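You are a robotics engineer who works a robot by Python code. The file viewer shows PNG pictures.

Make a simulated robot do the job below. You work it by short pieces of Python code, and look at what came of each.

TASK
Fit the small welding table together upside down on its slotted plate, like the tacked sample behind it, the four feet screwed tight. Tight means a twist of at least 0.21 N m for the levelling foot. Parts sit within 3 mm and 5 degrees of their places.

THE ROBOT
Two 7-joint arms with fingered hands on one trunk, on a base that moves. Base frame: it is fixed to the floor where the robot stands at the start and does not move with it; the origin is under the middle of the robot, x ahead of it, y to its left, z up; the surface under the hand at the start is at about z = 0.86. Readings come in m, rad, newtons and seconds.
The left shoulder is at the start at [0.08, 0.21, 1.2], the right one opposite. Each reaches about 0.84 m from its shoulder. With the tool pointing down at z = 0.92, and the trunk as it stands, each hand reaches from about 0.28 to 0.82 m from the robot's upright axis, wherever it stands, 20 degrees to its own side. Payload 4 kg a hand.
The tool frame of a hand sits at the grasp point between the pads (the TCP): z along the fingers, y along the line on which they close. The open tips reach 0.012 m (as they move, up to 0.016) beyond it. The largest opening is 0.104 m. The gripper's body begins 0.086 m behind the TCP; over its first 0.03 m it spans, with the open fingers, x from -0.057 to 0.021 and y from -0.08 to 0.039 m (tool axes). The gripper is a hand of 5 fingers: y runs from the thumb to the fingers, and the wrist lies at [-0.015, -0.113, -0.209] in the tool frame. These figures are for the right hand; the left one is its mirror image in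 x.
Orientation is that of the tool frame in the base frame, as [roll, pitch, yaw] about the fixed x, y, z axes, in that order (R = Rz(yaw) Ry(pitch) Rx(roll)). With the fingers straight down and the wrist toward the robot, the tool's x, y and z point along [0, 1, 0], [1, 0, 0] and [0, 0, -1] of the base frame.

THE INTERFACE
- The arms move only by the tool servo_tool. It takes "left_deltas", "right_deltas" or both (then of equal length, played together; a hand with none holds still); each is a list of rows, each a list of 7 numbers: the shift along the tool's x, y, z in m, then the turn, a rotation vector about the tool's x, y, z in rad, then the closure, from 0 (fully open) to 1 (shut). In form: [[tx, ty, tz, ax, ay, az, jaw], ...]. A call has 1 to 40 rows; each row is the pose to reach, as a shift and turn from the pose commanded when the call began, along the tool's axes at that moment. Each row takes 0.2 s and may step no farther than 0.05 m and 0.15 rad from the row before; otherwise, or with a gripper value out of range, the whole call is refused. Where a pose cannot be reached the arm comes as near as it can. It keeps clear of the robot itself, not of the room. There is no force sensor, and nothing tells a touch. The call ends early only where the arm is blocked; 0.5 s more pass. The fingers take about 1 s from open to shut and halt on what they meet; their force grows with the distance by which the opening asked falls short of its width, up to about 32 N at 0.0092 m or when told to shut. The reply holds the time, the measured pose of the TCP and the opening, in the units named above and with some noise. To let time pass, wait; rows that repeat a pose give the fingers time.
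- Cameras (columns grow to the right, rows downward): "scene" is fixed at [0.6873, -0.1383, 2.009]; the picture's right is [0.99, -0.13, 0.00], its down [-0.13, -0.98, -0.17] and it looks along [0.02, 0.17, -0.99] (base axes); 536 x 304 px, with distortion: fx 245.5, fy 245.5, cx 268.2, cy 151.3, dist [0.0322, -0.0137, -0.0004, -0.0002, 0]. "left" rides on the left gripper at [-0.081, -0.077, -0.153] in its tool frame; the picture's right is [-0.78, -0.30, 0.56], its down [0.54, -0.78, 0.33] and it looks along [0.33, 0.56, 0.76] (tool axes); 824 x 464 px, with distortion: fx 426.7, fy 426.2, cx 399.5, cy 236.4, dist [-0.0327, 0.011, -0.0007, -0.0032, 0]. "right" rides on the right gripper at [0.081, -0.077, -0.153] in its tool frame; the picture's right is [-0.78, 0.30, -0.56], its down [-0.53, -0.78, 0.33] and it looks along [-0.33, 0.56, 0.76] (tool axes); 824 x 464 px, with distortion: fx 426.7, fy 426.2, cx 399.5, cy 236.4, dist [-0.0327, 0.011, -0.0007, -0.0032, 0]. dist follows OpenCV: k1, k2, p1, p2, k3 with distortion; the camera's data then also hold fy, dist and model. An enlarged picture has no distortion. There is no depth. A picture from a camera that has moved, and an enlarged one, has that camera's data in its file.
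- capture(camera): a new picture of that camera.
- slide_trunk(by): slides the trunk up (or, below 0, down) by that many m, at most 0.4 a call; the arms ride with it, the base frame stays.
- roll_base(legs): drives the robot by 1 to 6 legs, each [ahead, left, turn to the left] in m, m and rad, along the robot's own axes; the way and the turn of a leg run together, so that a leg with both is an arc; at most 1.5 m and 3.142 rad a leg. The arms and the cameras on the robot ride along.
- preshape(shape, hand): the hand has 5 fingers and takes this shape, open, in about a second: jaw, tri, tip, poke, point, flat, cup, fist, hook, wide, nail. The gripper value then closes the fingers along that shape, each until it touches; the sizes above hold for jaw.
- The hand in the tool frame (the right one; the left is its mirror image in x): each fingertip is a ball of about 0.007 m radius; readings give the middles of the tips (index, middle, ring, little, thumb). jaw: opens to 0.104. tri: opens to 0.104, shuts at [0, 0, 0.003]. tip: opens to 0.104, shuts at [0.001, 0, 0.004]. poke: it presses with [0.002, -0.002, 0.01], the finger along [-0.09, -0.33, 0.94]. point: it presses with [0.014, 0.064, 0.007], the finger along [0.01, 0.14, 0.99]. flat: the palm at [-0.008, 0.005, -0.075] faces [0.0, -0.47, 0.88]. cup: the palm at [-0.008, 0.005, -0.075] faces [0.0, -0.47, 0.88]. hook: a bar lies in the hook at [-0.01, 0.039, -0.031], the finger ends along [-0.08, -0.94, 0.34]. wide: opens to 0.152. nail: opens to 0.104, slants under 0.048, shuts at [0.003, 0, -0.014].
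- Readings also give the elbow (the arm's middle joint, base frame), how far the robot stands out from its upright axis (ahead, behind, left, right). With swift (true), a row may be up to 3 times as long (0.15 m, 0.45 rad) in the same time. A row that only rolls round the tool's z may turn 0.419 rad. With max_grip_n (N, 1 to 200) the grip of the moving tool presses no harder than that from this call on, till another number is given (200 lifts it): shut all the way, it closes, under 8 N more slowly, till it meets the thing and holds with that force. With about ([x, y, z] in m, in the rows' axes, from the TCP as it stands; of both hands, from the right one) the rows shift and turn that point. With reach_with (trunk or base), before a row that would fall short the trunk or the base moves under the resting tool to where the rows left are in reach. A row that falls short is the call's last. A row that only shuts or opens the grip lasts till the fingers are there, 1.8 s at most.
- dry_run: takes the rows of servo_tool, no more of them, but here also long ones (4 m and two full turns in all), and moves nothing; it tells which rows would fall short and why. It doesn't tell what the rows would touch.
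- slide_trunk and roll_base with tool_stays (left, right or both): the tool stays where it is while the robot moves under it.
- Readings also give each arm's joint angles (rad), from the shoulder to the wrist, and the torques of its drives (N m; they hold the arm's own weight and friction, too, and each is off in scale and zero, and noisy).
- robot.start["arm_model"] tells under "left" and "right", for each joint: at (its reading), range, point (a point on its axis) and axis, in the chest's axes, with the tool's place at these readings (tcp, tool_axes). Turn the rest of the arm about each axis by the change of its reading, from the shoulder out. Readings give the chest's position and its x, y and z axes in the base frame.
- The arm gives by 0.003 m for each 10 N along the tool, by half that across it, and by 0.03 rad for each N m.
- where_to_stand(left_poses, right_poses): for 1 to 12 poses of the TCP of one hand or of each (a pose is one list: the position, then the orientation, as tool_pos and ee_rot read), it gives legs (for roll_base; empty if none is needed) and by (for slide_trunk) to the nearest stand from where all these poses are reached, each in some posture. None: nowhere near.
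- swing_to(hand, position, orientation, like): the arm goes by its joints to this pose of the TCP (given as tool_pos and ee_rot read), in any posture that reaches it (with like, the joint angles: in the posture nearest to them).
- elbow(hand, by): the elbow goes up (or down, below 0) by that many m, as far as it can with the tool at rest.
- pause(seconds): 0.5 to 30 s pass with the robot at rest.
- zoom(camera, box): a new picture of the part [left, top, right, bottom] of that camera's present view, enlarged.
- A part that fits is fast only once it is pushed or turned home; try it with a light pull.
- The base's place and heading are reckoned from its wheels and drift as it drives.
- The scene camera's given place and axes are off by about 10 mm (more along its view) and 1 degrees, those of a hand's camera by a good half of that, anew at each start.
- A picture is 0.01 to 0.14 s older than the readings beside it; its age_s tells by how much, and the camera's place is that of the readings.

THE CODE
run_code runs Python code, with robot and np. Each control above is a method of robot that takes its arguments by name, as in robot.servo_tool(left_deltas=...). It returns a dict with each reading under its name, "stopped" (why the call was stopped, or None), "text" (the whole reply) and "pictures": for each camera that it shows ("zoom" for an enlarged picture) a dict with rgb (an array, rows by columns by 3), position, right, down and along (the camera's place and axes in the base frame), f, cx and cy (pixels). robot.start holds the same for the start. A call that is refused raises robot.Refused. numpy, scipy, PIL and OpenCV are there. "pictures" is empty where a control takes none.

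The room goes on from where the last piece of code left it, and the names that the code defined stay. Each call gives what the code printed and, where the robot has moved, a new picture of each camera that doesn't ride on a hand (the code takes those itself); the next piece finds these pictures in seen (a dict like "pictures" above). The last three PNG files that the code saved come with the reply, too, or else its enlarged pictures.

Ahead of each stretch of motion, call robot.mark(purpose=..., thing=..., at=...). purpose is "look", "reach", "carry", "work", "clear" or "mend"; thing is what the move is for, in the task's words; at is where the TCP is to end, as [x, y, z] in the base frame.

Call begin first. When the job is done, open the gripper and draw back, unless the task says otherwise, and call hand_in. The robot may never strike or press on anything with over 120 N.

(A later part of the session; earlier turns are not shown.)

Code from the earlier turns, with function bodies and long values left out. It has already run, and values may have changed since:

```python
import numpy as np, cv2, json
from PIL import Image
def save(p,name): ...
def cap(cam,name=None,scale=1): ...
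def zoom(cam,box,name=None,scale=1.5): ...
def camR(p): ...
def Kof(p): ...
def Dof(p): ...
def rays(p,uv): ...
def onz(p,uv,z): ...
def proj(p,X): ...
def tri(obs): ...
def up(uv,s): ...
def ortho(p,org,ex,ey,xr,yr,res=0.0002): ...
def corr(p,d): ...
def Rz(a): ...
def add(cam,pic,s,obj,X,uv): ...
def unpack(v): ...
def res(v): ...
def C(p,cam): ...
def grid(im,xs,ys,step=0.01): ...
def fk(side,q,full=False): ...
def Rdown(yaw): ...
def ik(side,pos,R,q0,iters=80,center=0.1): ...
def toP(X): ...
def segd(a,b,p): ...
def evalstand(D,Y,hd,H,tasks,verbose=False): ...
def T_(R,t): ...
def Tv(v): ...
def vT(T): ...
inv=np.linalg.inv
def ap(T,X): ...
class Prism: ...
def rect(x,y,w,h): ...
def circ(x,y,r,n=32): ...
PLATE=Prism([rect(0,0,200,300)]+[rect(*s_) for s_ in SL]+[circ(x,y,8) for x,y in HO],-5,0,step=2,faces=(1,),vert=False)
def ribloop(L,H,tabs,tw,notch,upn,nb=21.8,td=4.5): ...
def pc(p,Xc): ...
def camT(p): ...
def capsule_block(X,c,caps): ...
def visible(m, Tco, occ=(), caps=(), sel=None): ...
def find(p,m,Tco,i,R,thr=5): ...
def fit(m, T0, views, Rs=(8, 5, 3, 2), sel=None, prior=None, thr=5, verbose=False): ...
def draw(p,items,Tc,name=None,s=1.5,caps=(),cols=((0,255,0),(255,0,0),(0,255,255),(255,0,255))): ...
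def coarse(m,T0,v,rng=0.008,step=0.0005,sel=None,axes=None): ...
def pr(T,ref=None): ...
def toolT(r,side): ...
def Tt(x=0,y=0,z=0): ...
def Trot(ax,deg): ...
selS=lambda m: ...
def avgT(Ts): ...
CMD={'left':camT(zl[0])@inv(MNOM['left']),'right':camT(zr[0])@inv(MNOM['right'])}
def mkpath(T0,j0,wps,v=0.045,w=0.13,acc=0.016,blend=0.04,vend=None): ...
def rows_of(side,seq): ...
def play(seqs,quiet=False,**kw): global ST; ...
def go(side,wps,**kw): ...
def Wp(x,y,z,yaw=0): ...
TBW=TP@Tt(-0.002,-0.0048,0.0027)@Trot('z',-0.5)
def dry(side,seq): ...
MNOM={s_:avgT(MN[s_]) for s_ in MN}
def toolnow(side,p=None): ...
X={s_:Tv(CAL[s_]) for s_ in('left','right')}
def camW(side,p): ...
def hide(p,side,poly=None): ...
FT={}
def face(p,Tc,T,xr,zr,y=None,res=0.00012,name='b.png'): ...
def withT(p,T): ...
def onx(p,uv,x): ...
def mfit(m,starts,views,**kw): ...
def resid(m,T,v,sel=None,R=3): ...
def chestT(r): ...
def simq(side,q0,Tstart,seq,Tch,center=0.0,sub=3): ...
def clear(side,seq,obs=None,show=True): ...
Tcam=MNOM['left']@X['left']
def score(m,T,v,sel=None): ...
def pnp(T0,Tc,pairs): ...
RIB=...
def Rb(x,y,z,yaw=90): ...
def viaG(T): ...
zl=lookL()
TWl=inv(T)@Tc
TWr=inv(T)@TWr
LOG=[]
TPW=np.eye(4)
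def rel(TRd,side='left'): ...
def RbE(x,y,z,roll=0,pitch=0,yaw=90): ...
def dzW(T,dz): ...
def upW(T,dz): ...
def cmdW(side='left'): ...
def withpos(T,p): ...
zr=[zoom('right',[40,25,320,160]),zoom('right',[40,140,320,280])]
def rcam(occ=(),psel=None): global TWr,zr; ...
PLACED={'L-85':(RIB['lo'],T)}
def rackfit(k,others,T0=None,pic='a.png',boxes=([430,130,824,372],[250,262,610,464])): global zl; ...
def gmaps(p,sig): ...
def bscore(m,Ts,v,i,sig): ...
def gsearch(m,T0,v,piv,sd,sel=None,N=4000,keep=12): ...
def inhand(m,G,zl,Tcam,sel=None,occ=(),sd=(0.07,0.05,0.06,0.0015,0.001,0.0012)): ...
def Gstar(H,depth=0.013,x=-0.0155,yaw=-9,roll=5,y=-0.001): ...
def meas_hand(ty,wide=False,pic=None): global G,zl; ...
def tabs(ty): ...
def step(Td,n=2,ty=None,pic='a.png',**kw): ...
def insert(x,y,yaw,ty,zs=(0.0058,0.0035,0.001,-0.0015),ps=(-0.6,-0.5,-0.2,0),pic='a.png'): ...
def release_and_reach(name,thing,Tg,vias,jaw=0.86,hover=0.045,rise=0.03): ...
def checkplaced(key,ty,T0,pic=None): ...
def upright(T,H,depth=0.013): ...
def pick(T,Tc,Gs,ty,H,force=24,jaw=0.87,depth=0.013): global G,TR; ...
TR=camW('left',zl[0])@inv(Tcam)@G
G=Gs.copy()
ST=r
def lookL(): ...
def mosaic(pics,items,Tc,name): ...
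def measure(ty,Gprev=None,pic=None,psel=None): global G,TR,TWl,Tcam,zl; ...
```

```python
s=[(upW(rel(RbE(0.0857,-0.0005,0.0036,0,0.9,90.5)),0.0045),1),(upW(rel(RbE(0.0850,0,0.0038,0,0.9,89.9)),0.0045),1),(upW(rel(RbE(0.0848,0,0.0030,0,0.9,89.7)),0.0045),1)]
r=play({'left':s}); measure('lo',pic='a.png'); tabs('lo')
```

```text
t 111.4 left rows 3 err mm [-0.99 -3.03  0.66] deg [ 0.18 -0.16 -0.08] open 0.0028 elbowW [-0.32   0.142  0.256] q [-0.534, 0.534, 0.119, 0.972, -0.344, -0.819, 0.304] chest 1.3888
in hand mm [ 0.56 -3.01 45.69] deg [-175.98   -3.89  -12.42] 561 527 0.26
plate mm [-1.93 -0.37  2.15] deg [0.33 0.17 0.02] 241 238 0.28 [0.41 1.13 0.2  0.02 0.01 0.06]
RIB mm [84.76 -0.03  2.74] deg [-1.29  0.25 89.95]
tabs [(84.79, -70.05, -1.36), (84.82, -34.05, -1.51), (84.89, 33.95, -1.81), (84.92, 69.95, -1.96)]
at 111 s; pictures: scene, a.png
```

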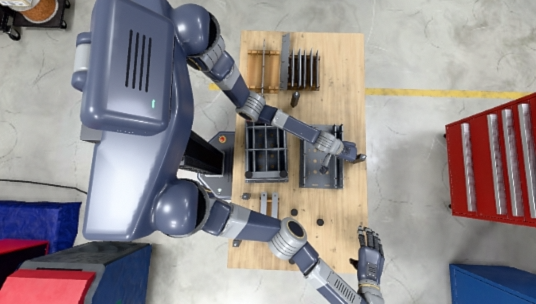

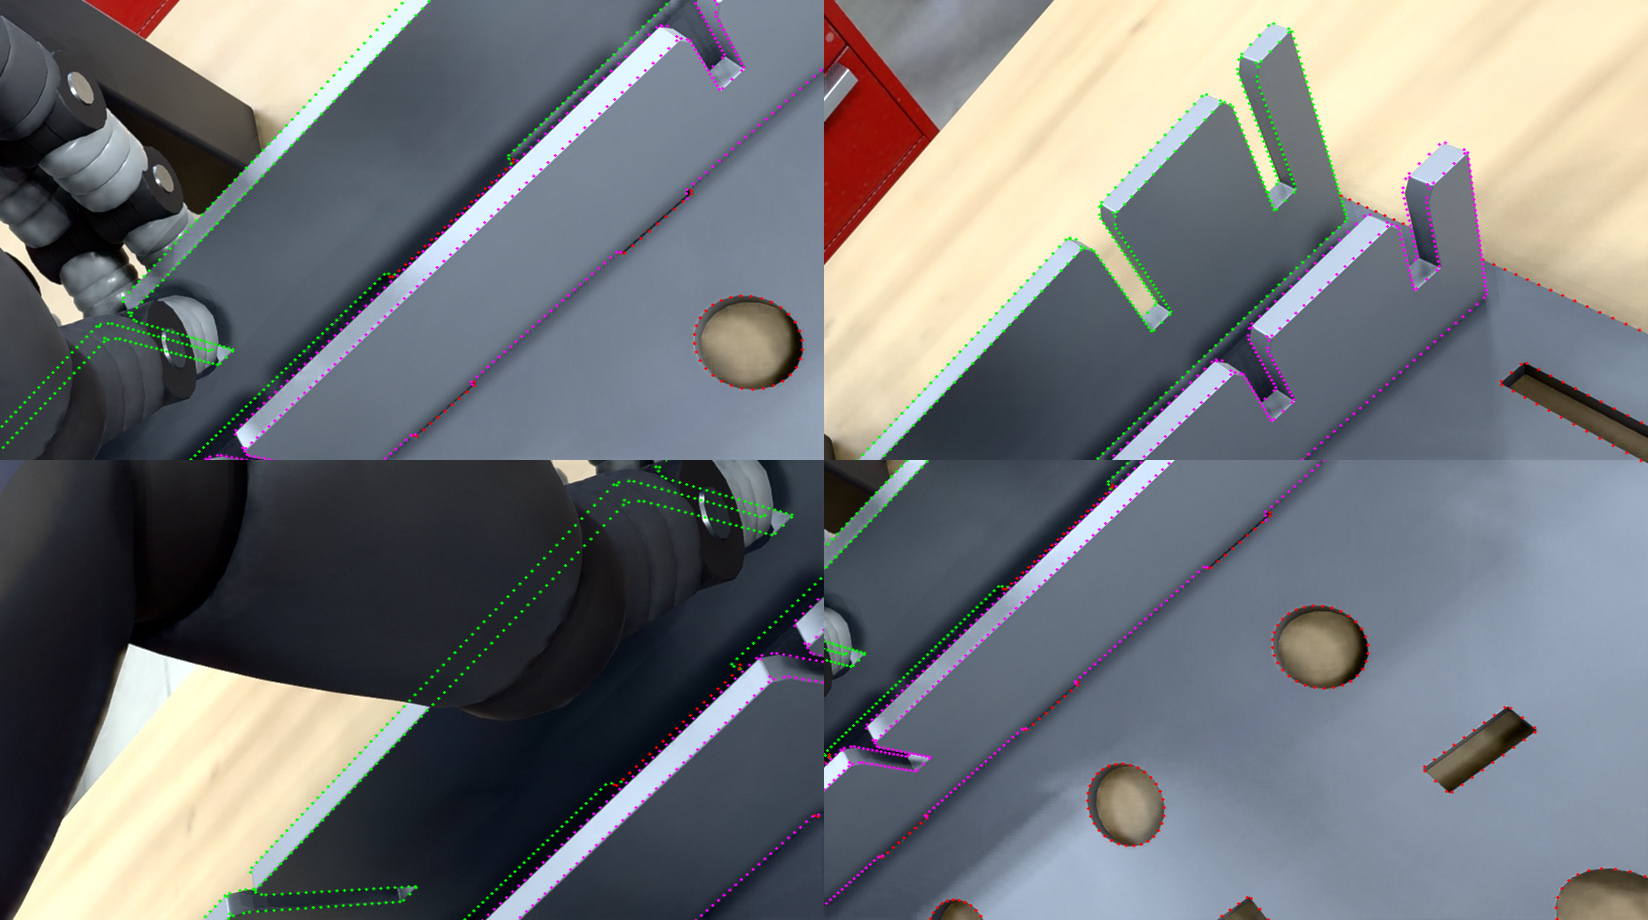

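```python
s=[(rel(RbE(0.0849,0,0.001,-0.5,0.1,90)),1),(rel(RbE(0.0850,0,-0.0012,0,0,90)),1)]
r=play({'left':s}); measure('lo'); tabs('lo')
rcam(list(PLACED.values())+[(RIB['lo'],TR)])
zb=zoom('right',[240,95,380,175],'b.png'); Image.fromarray(zl[1]['rgb']).resize((1236,690),Image.BICUBIC).save('a.png')
```

```text
t 112.2 left rows 2 err mm [ 1.03 -0.55 -0.11] deg [ 0.06  0.15 -0.06] open 0.003 elbowW [-0.316  0.143  0.255] q [-0.529, 0.559, 0.119, 0.935, -0.34, -0.829, 0.297] chest 1.3889
in hand mm [ 0.2  -3.42 45.78] deg [-175.39   -4.08  -12.41] 561 507 0.3
plate mm [-0.1  -0.3   2.17] deg [ 0.26  0.03 -0.  ] 257 255 0.29 [0.47 0.85 0.21 0.02 0.01 0.07]
RIB mm [85.17  0.1  -0.24] deg [ 0.56  0.   89.96]
tabs [(85.07, -69.9, -4.63), (85.1, -33.9, -4.64), (85.15, 34.1, -4.64), (85.18, 70.1, -4.64)]
plate by right mm [0.02 0.06 0.02] deg [ 0.    0.01 -0.  ] 1280 1246 0.19
at 112 s; pictures: scene, b.png, a.png
```

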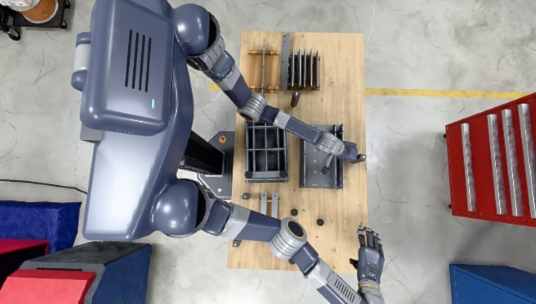

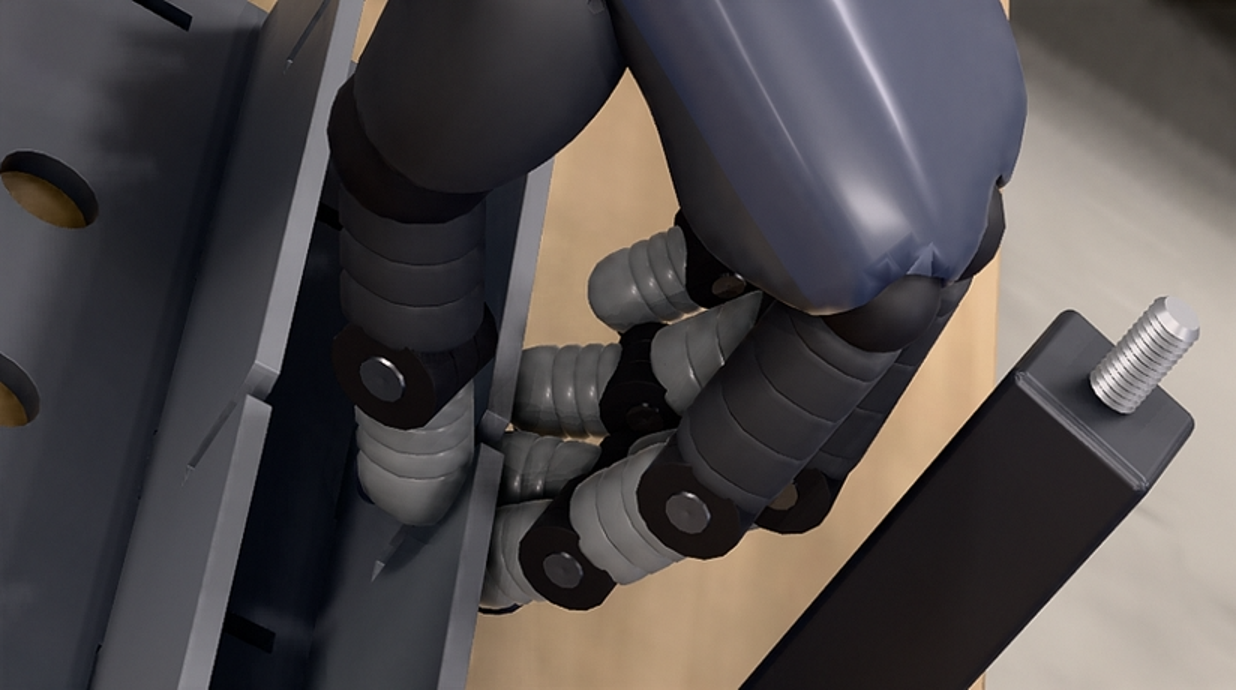

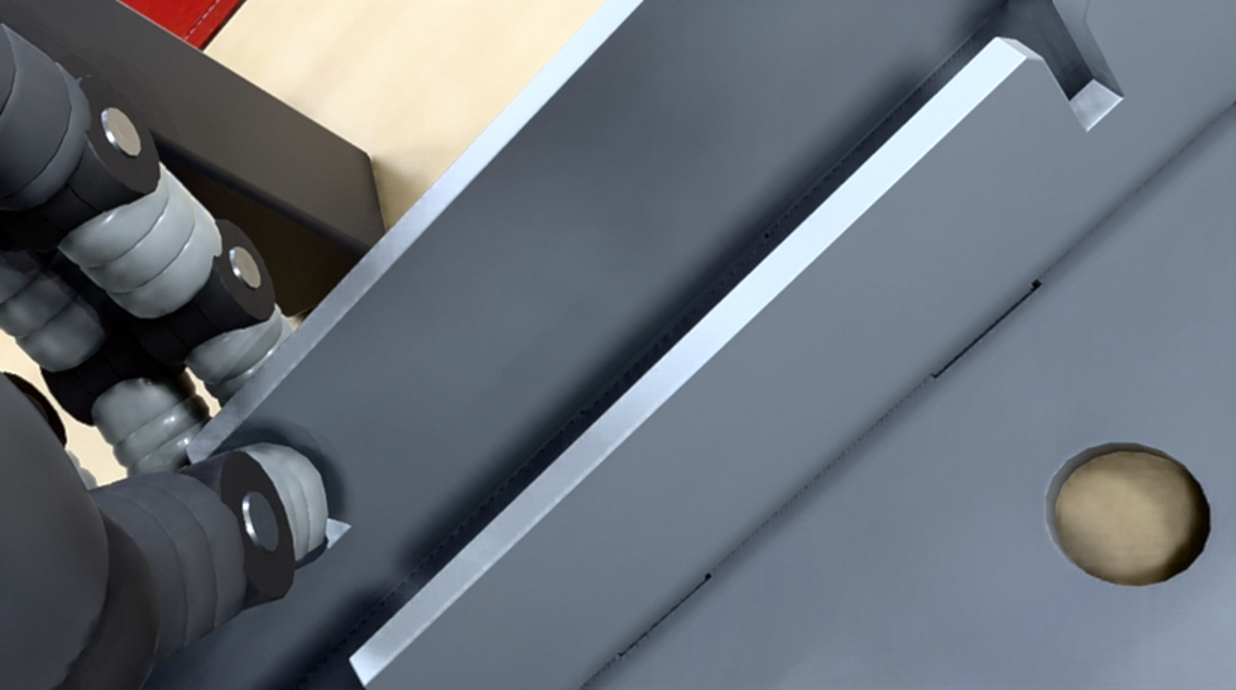

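```python
A_=withT(zb,TWr);B_=withT(zl[1],TWl)
for nm,a,b in [('thumbIP',(383,378),(261,521)),('idxPIP',(688,512),(124,131)),('idxDIP',(565,570),(247,266))]:
    Xp,e=tri([(A_,up(a,1.5)),(B_,up(b,1.5))]); print(nm,Xp*1e3,e[0]*1e3,'tool',ap(inv(TWl@inv(Tcam)),Xp)*1e3,'r',50/1.5/zb['f']*np.linalg.norm(Xp-TWr[:3,3])*1e3)
PLACED['L+85']=(RIB['lo'],TR.copy())
Gs=Gstar(0.044,roll=5,y=-0.001,x=0.006,yaw=-10,depth=0.012); FT['l3']=FT['l3g']
Tg=upright(FT['l3']@Tt(0,0,-0.001),0.044)@inv(Gs)
T0=CMD['left']
robot.mark(purpose='clear',thing='outer long rib',at=[float(a) for a in upW(T0,0.04)[:3,3]])
r=play({'left':[(T0,0.94),(T0,0.89),(upW(T0,0.006),0.89),(upW(T0,0.020),0.89),(upW(T0,0.04),0.89)]},quiet=True); print(r['left_fingertips'])
robot.mark(purpose='reach',thing='inner long rib',at=[float(a) for a in (TBW@Tg)[:3,3]])
c0=cmdW()
seq=go('left',[(TBW@withpos(c0,[0.05,0.09,0.15]),0.85),(TBW@withpos(Tg,[-0.09,0.28,0.19]),0.82),(TBW@upW(Tg,0.10),0.82),(TBW@upW(Tg,0.04),0.82)],blend=0.06,vend=0.012); clear('left',seq)
r=play({'left':seq+[seq[-1]]}); print(r['left_fingertips'])
def checkall(keys=None):
    rcam(list(PLACED.values()))
    for key in keys or list(PLACED):
        m,T0=PLACED[key]
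        T,info=fit(m,T0,[dict(pics=zr,T=TWr,occ=[v_ for k_,v_ in PLACED.items() if k_!=key])],Rs=(6,4,3,2,2),sel=lambda m:m.P[:,2]>0.003,prior=np.array([1,2e-5,1,1,1,2e-6])); print(key,pr(T),info['n'],info['inl'],info['sg']); PLACED[key]=(m,T)
checkall()
T3,Tc=rackfit('l3',[],boxes=([430,100,824,340],[250,262,610,464]))
```

```text
thumbIP [ 64.8304 -13.433   65.5329] 0.07576898653119638 tool [-11.697  -16.8042 -22.0561] r 7.377945334682068
idxPIP [104.0873 -31.7006  83.4314] 0.24671083139993483 tool [-19.7235  26.3682 -38.3928] r 7.164470935038963
idxDIP [ 97.4921 -25.7462  59.5647] 0.25651531389179405 tool [-17.3279  17.3723 -14.6883] r 7.397332445268621
[[-0.0063, 0.0123, 0.0042], [0.0117, 0.0134, 0.0045], [0.0273, 0.0144, -0.0008], [0.042, 0.016, -0.0115], [-0.0008, -0.0146, 0.0026]]
rows 18 min clear 0.086 at 3 min margin 0.36 end q [ 0.32 -0.31  0.89  1.85  0.95 -1.48 -1.37] elbow [-0.529  0.163  0.241]
t 118.7 left rows 19 err mm [1.01 0.18 0.07] deg [0.07 0.16 0.29] open 0.0167 elbowW [-0.532  0.166  0.24 ] q [0.319, -0.318, 0.895, 1.854, 0.962, -1.477, -1.375] chest 1.3903
[[-0.0057, 0.0163, 0.0046], [0.0109, 0.0154, 0.0044], [0.0286, 0.0167, 0.0], [0.0429, 0.0182, -0.012], [-0.0002, -0.0173, 0.0028]]
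plate by right mm [ 0.47 -0.79 -0.22] deg [0.04 0.03 0.  ] 1266 1235 0.19
L-85 mm [-85.    -0.49   0.03] deg [-0.03 -0.03 90.33] 827 807 0.15
L+55 mm [54.88  0.29  0.09] deg [ 0.16 -0.   90.24] 714 690 0.12
L+85 mm [85.12  0.5  -0.24] deg [ 0.04  0.   89.96] 764 746 0.24
l3 mm [-289.05  408.24    9.8 ] deg [ 6.28 -0.37 89.89] 492 476 0.31
at 119 s; pictures: scene, a.png
```

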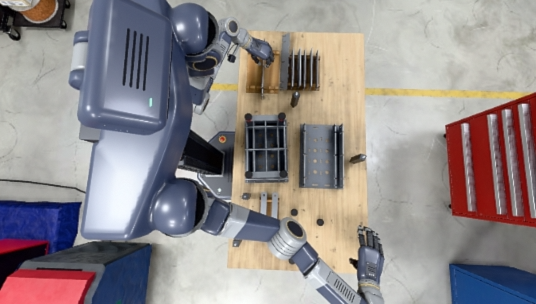

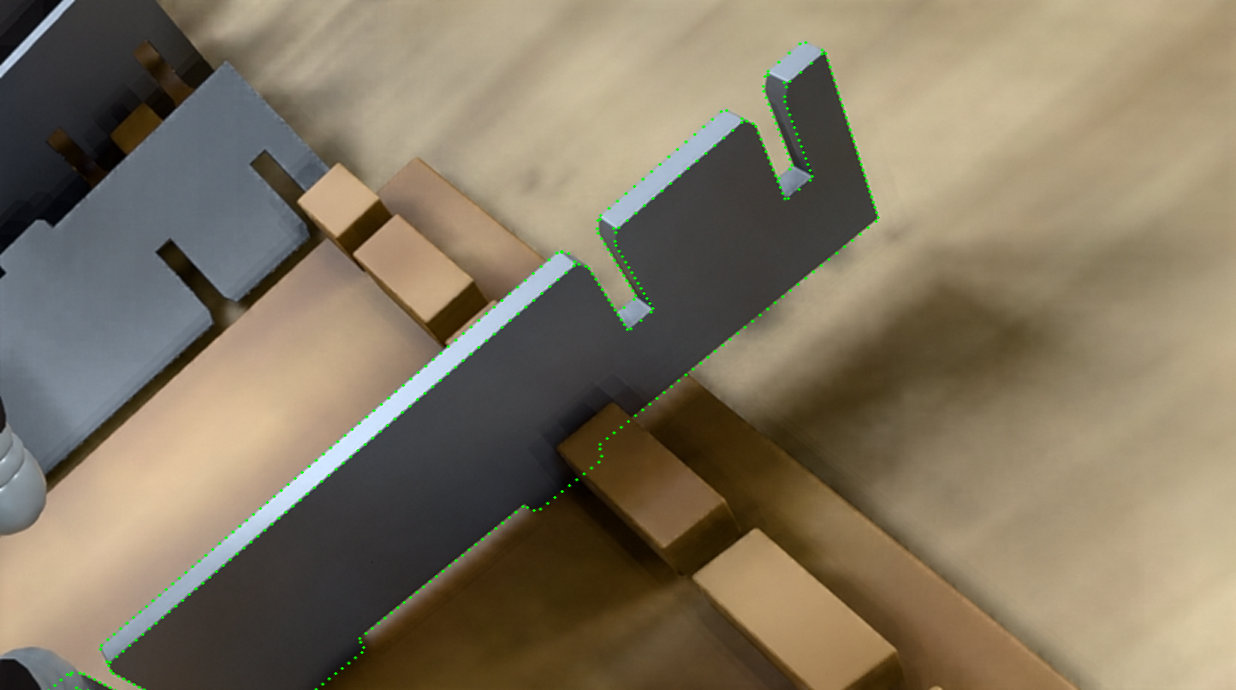

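```python
Gs=Gstar(0.044,roll=5,y=-0.001,x=0.0065,yaw=-10,depth=0.0125)
Tu=Rb(T3[0,3]+0.001,T3[1,3],T3[2,3]-0.0003,89.9)
Tg=CMD['left']@inv(Tc@inv(Tcam))@Tu@inv(Gs); G=Gs.copy()
seq=go('left',[(Tg,0.84)],acc=0.011,vend=0.006)+[(Tg,1)]
r=play({'left':seq},max_grip_n=16); print(r['left_fingertips'])
robot.mark(purpose='carry',thing='inner long rib',at=[float(a) for a in (TBW@Rb(-0.055,0,0)@inv(G))[:3,3]])
r=play({'left':[(upW(Tg,0.0005),1),(upW(Tg,0.003),1),(upW(Tg,0.008),1)]}); print(r['left_fingertips']); meas_hand('li',pic='a.png')
```

```text
t 121.1 left rows 6 err mm [-1.05 -0.23  0.44] deg [ 0.01 -0.01  0.15] open 0.0 elbowW [-0.54   0.163  0.245] q [0.33, -0.346, 0.833, 1.735, 0.979, -1.354, -1.449] chest 1.3903
[[-0.0064, 0.0091, 0.004], [0.0114, 0.0068, 0.0035], [0.0283, 0.0036, -0.0002], [0.0437, 0.0046, -0.0121], [0.0001, -0.0067, 0.0033]]
t 122.2 left rows 3 err mm [ 0.81 -0.4   0.75] deg [ 0.01 -0.01  0.15] open 0.0 elbowW [-0.536  0.161  0.243] q [0.33, -0.342, 0.846, 1.759, 0.979, -1.379, -1.433] chest 1.3903
[[-0.0071, 0.0094, 0.0038], [0.0092, 0.0062, 0.0041], [0.0283, 0.0036, -0.0002], [0.0437, 0.0046, -0.0121], [0.0001, -0.0067, 0.0033]]
in hand mm [ 5.98 -4.85 33.93] deg [-170.54   -0.15  -10.06] 638 610 0.27
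at 122 s; pictures: scene, a.png
```

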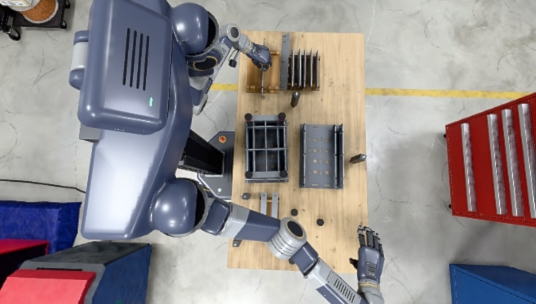

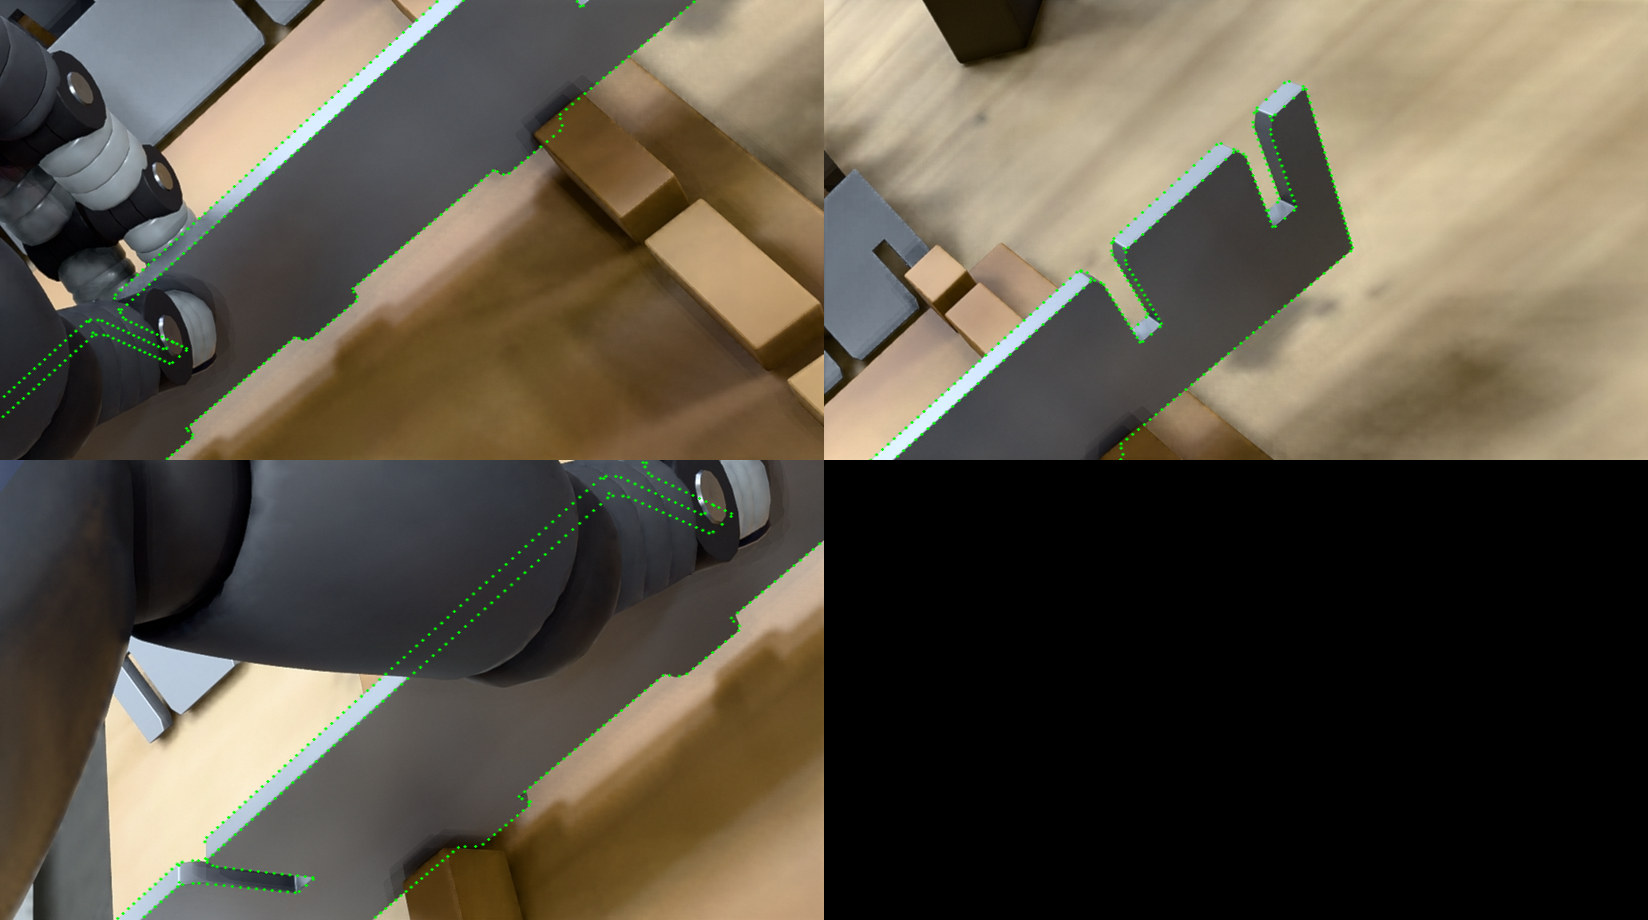

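```python
G9=G.copy(); G=Gstar(0.044,roll=6,y=-0.0005,x=0.006,yaw=-12,depth=0.0125)
seq=go('left',[(upW(Tg,0.05),1),viaG(Rb(-0.235,0.43,0.09))],acc=0.007,blend=0.02); G=G9
r=play({'left':seq+[seq[-1]]}); print(r['left_fingertips']); meas_hand('li',pic='a.png')
```

```text
t 124.3 left rows 9 err mm [-0.49 -1.51  0.07] deg [ 0.11 -0.15 -0.05] open 0.0 elbowW [-0.453  0.193  0.221] q [0.246, -0.031, 1.018, 1.859, 0.777, -1.689, -1.328] chest 1.3895
[[-0.0071, 0.0094, 0.0038], [0.0092, 0.0062, 0.0041], [0.0271, 0.004, 0.0001], [0.0437, 0.0046, -0.0121], [0.0001, -0.0067, 0.0033]]
in hand mm [ 5.77 -2.14 34.66] deg [-174.94   -0.92  -10.68] 647 627 0.26
at 124 s; pictures: scene, a.png
```

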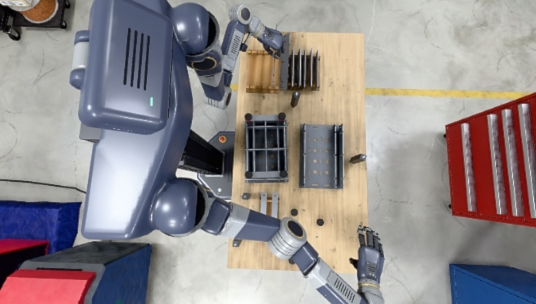

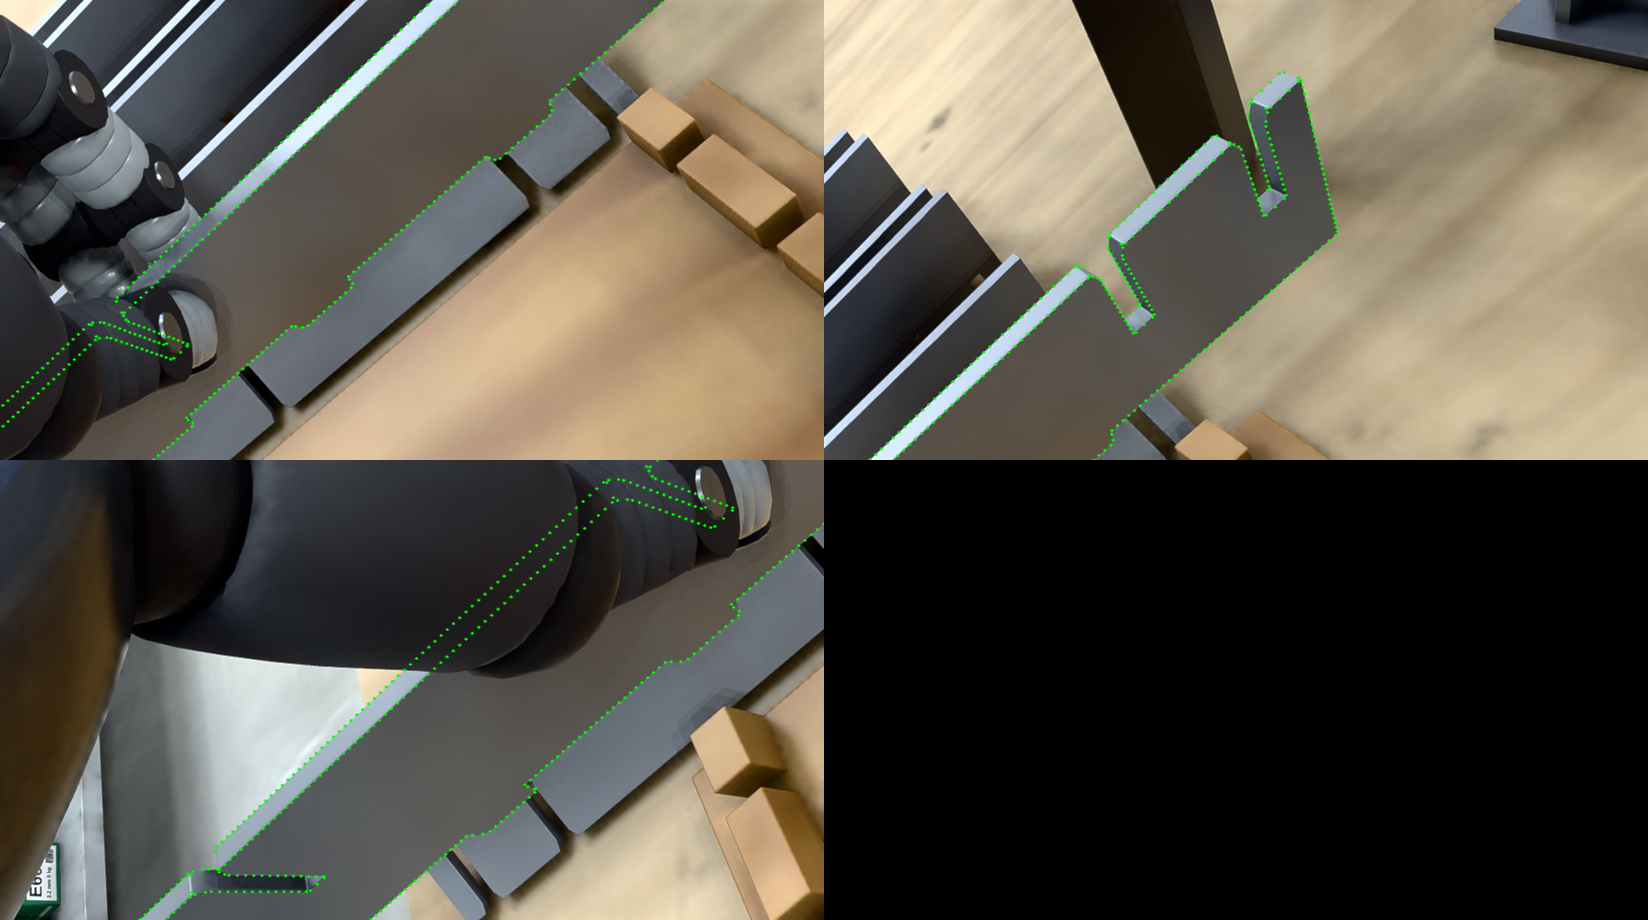

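```python
seq=go('left',[viaG(Rb(-0.19,0.44,0.097)),viaG(Rb(-0.03,0.44,0.097)),viaG(Rb(-0.035,0.15,0.07)),viaG(RbE(-0.052,0.0,0.06,3)),viaG(RbE(-0.054,0,0.020,3))],acc=0.008,v=0.04,vend=0.006,blend=0.07)
clear('left',seq)
r=play({'left':seq+[seq[-1]]}); print(r['left_fingertips'])
measure('li',pic='a.png'); tabs('li')
rcam(list(PLACED.values())+[(RIB['li'],TR)]); zb=zoom('right',[110,25,270,120]); draw(zb,[(RIB['li'],TR),(PLATE,TPW),PLACED['L-85']],TWr,'b.png');
```

```text
rows 23 min clear 0.075 at 22 min margin 0.33 end q [-0.86  0.16  0.28  1.47 -0.35 -1.01  0.46] elbow [-0.422  0.187  0.223]
t 129.7 left rows 24 err mm [-0.72 -0.25 -0.15] deg [-0.18 -0.25  0.05] open 0.0 elbowW [-0.421  0.192  0.224] q [-0.799, 0.15, 0.199, 1.487, -0.34, -1.018, 0.475] chest 1.3901
[[-0.0071, 0.0094, 0.0038], [0.0112, 0.0064, 0.0031], [0.0271, 0.004, 0.0001], [0.0437, 0.0046, -0.0121], [0.0001, -0.0067, 0.0033]]
in hand mm [ 5.3  -1.28 35.37] deg [-175.97   -2.22  -10.66] 563 537 0.25
plate mm [0.8  1.28 2.58] deg [ 0.31  0.22 -0.13] 466 463 0.22 [0.16 0.25 0.09 0.01 0.01 0.01]
RIB mm [-54.4   -0.41  17.57] deg [ 1.68  1.76 89.8 ]
tabs [(-54.83, -88.5, 15.87), (-54.62, -25.53, 13.94), (-54.45, 24.45, 12.4), (-54.23, 87.42, 10.47)]
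plate by right mm [-0.35  0.64  0.12] deg [-0.04 -0.02  0.  ] 1053 1004 0.17
at 130 s; pictures: scene, a.png, b.png
```

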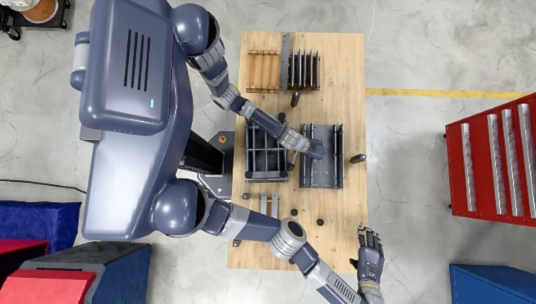

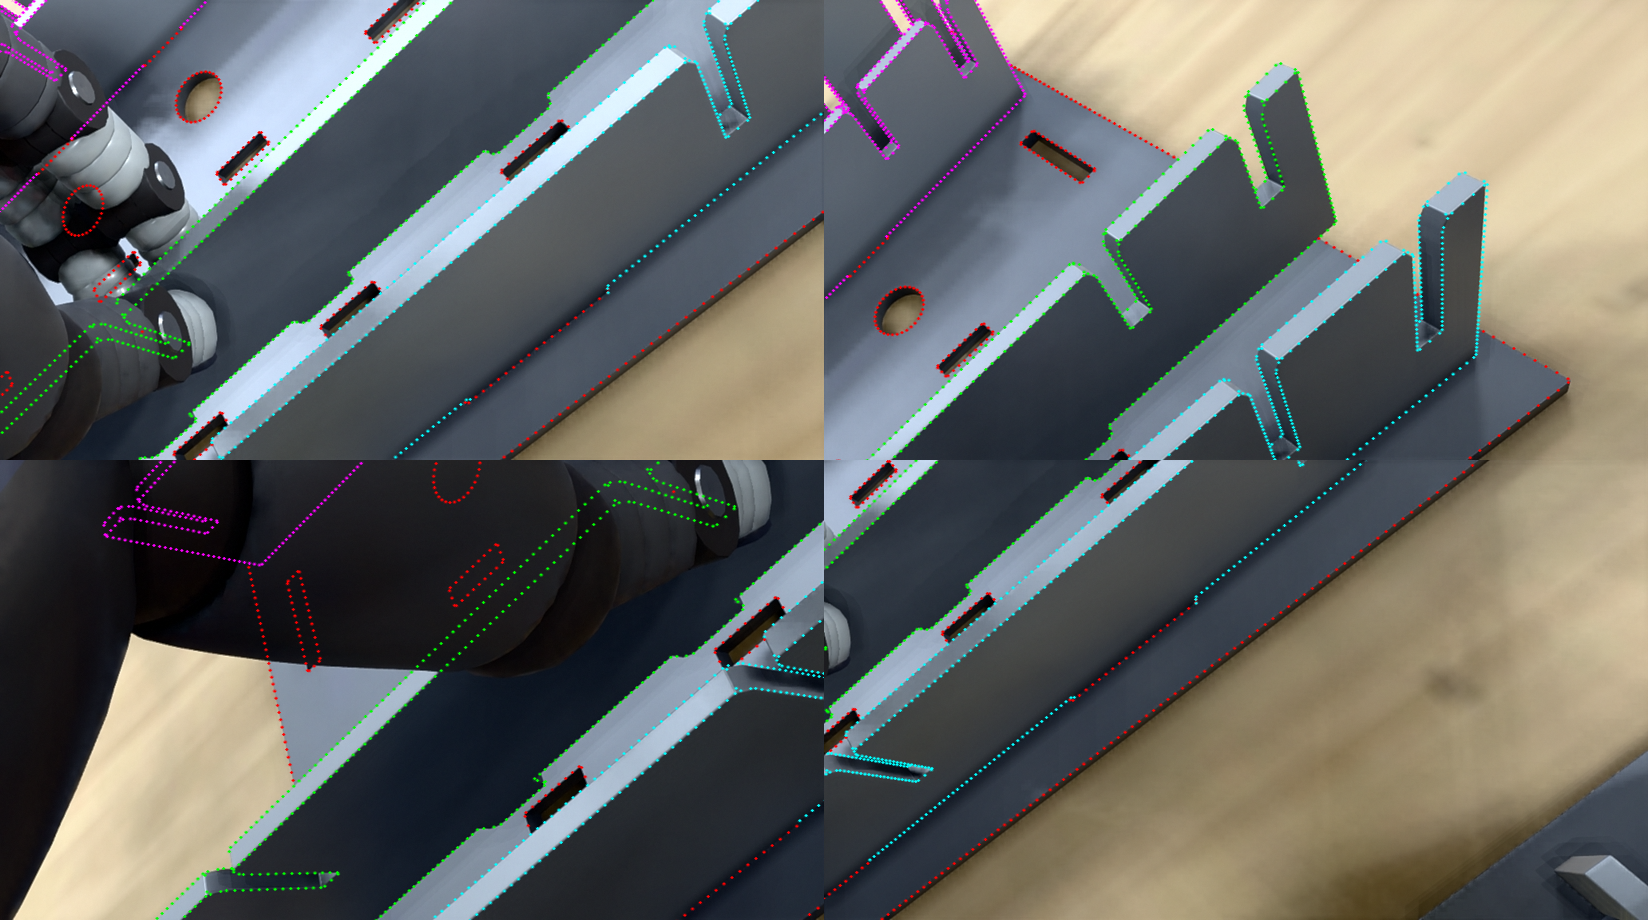

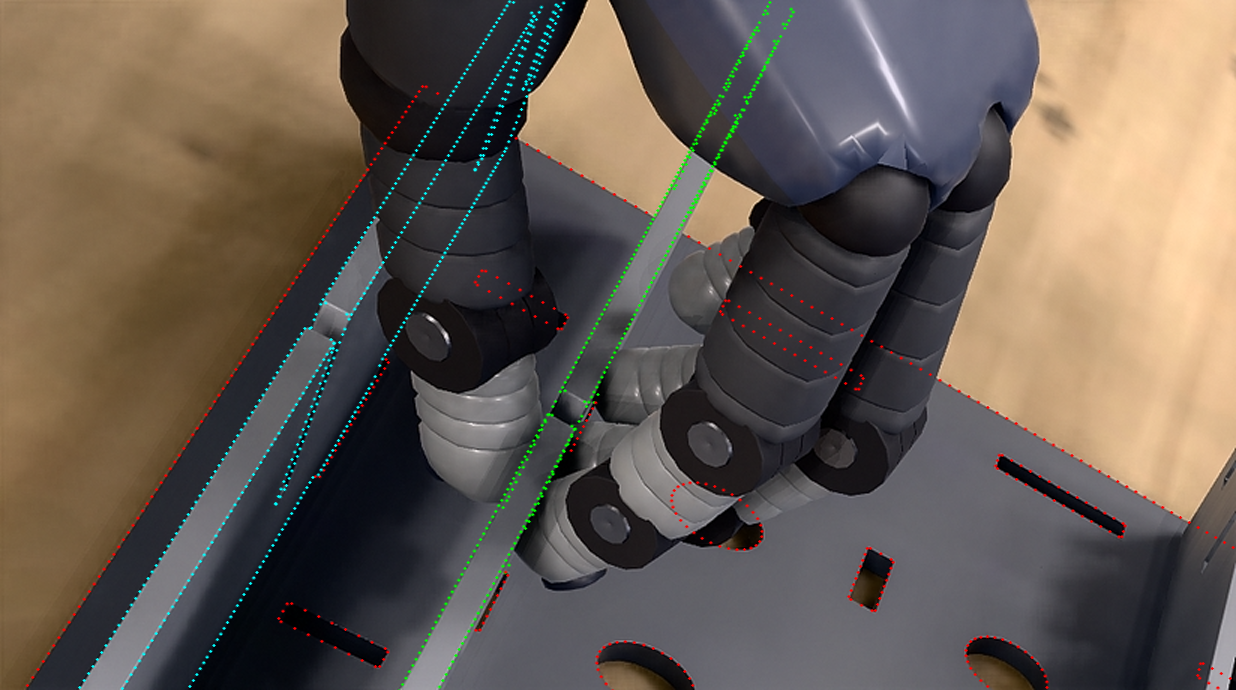

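```python
def step(Td,n=2,ty=None,pic='a.png',hold=1,**kw):
    T1=rel(Td); d=vT(inv(CMD['left'])@T1); T0=CMD['left']
    s=[(T0@Tv(d*(3*f*f-2*f**3)),1) for f in np.arange(1,n+1)/n]; s+=[s[-1]]*hold
    r=play({'left':s},quiet=True,**kw); print('t',r['time'],'err',pr(toolT(r,'left'),CMD['left']),r['left_fingertips'])
    if ty: measure(ty,pic=pic); tabs(ty)
step(RbE(-0.0548,0,0.0068,3.5,0.5,90),3,'li')
```

```text
t 130.6 err mm [-0.34 -1.5   0.08] deg [-0.08 -0.06  0.17] [[-0.0055, 0.0097, 0.0046], [0.0112, 0.0064, 0.0031], [0.0271, 0.004, 0.0001], [0.0437, 0.0046, -0.0121], [0.0001, -0.0067, 0.0033]]
in hand mm [ 5.48 -0.95 35.42] deg [-176.46   -2.84  -10.73] 557 522 0.3
plate mm [0.05 0.09 1.66] deg [ 0.39  0.46 -0.01] 426 420 0.22 [0.14 0.27 0.08 0.01 0.01 0.01]
RIB mm [-55.69   0.83   7.58] deg [ 2.85  1.05 89.95]
tabs [(-55.97, -87.24, 4.8), (-55.92, -24.25, 3.65), (-55.88, 25.74, 2.73), (-55.84, 88.73, 1.57)]
at 131 s; pictures: scene, a.png
```

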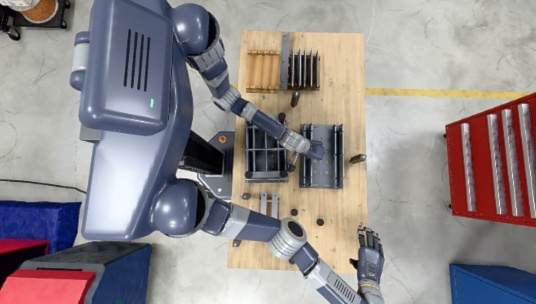

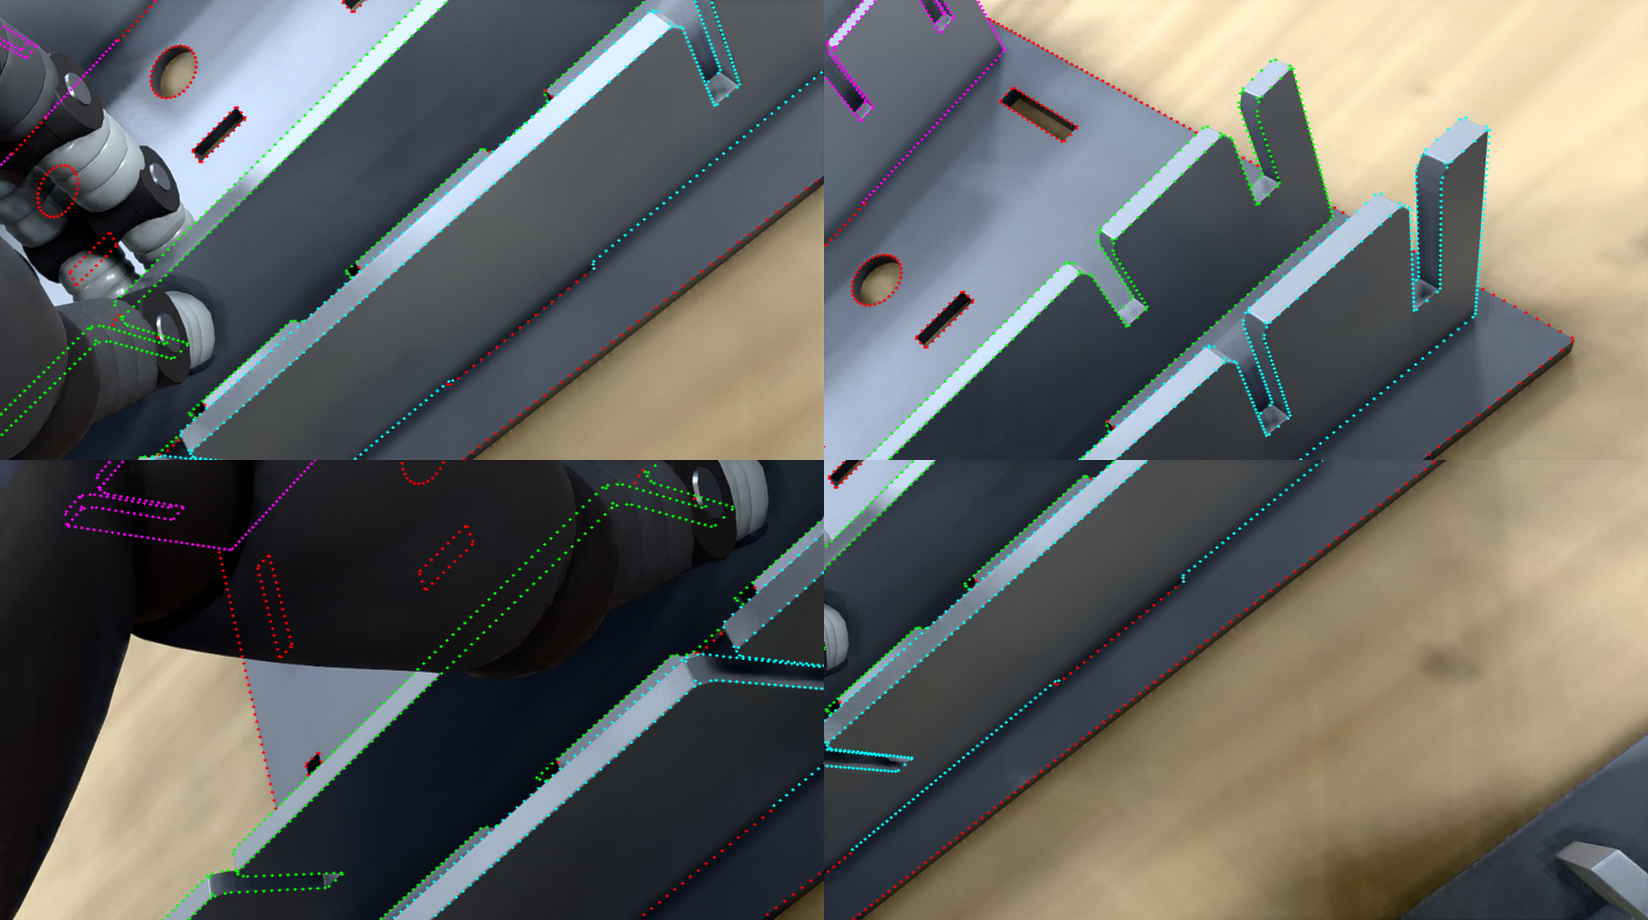

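```python
robot.mark(purpose='work',thing='inner long rib',at=[float(a) for a in rel(Rb(-0.055,0,0))[:3,3]])
s=[(rel(RbE(-0.0550,0.0002,z,3.2,p,90)),1) for z,p in ((0.0062,0.8),(0.0045,0.6),(0.003,0.5))]
r=play({'left':s}); measure('li',pic='a.png'); tabs('li')
```

```text
t 131.7 left rows 3 err mm [-0.6  -1.39 -0.88] deg [ 0.04 -0.14  0.36] open 0.0 elbowW [-0.416  0.183  0.225] q [-0.853, 0.192, 0.272, 1.414, -0.354, -1.03, 0.454] chest 1.3905
in hand mm [ 5.74 -0.88 35.35] deg [-176.67   -2.4   -10.67] 537 511 0.24
plate mm [ 0.77 -0.1   2.45] deg [ 0.24  0.29 -0.13] 424 412 0.23 [0.15 0.27 0.09 0.01 0.01 0.01]
RIB mm [-54.73   1.03   3.59] deg [ 3.31  0.02 89.95]
tabs [(-55.06, -86.97, -0.76), (-55.0, -23.97, -0.79), (-54.96, 26.03, -0.81), (-54.91, 89.03, -0.84)]
at 132 s; pictures: scene, a.png
```

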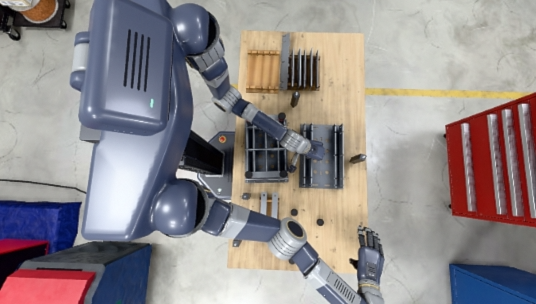

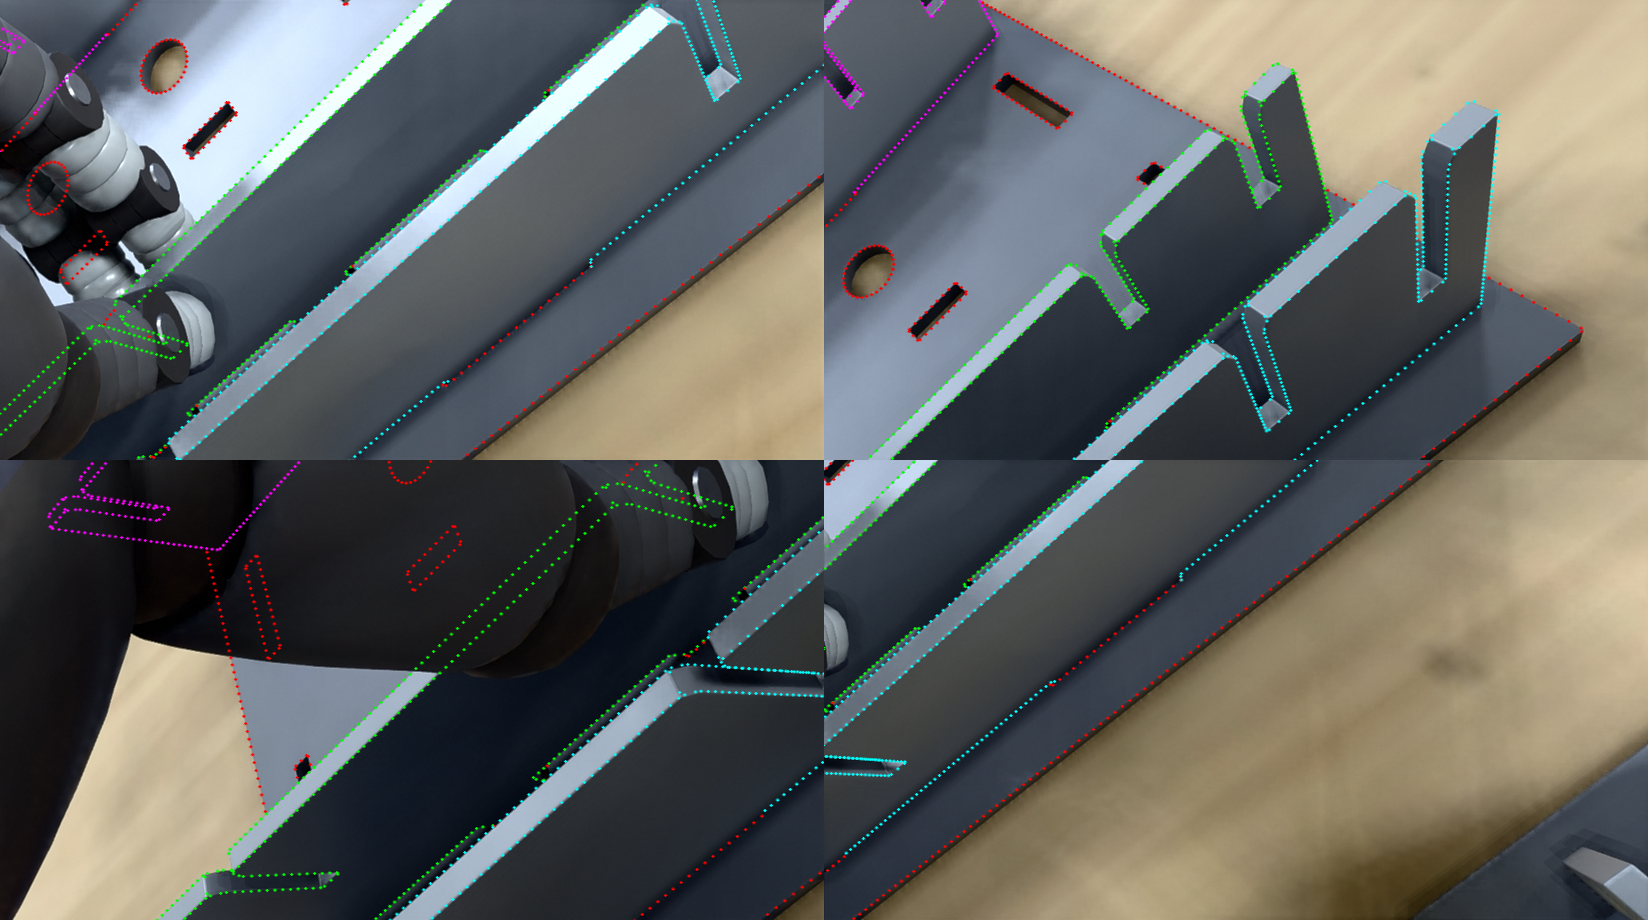

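```python
s=[(rel(RbE(-0.0548,y,z,ro,0,90)),1) for y,z,ro in ((0.0,0.003,3.2),(-0.0002,0.001,2.8),(-0.0002,-0.001,2.3))]
r=play({'left':s}); measure('li',pic='a.png'); tabs('li')
rcam(list(PLACED.values())+[(RIB['li'],TR)]); zb=zoom('right',[110,45,250,125],'b.png')
```

```text
t 132.6 left rows 3 err mm [ 0.86 -1.98 -3.05] deg [-0.02 -0.12  0.21] open 0.0 elbowW [-0.418  0.184  0.225] q [-0.862, 0.178, 0.265, 1.408, -0.379, -1.004, 0.483] chest 1.39
in hand mm [ 5.79 -0.98 35.15] deg [-176.52   -2.46  -10.78] 397 373 0.34
plate mm [ 0.43 -2.08  3.86] deg [ 0.26  0.04 -0.12] 422 419 0.21 [0.13 0.25 0.08 0.01 0.01 0.01]
RIB mm [-54.66   0.42   0.03] deg [ 2.54 -0.02 90.12]
tabs [(-54.67, -87.57, -4.39), (-54.8, -24.57, -4.37), (-54.9, 25.43, -4.36), (-55.04, 88.43, -4.34)]
plate by right mm [ 0.31 -0.01 -0.17] deg [ 0.    0.04 -0.01] 1073 1028 0.19
at 133 s; pictures: scene, a.png, b.png
```

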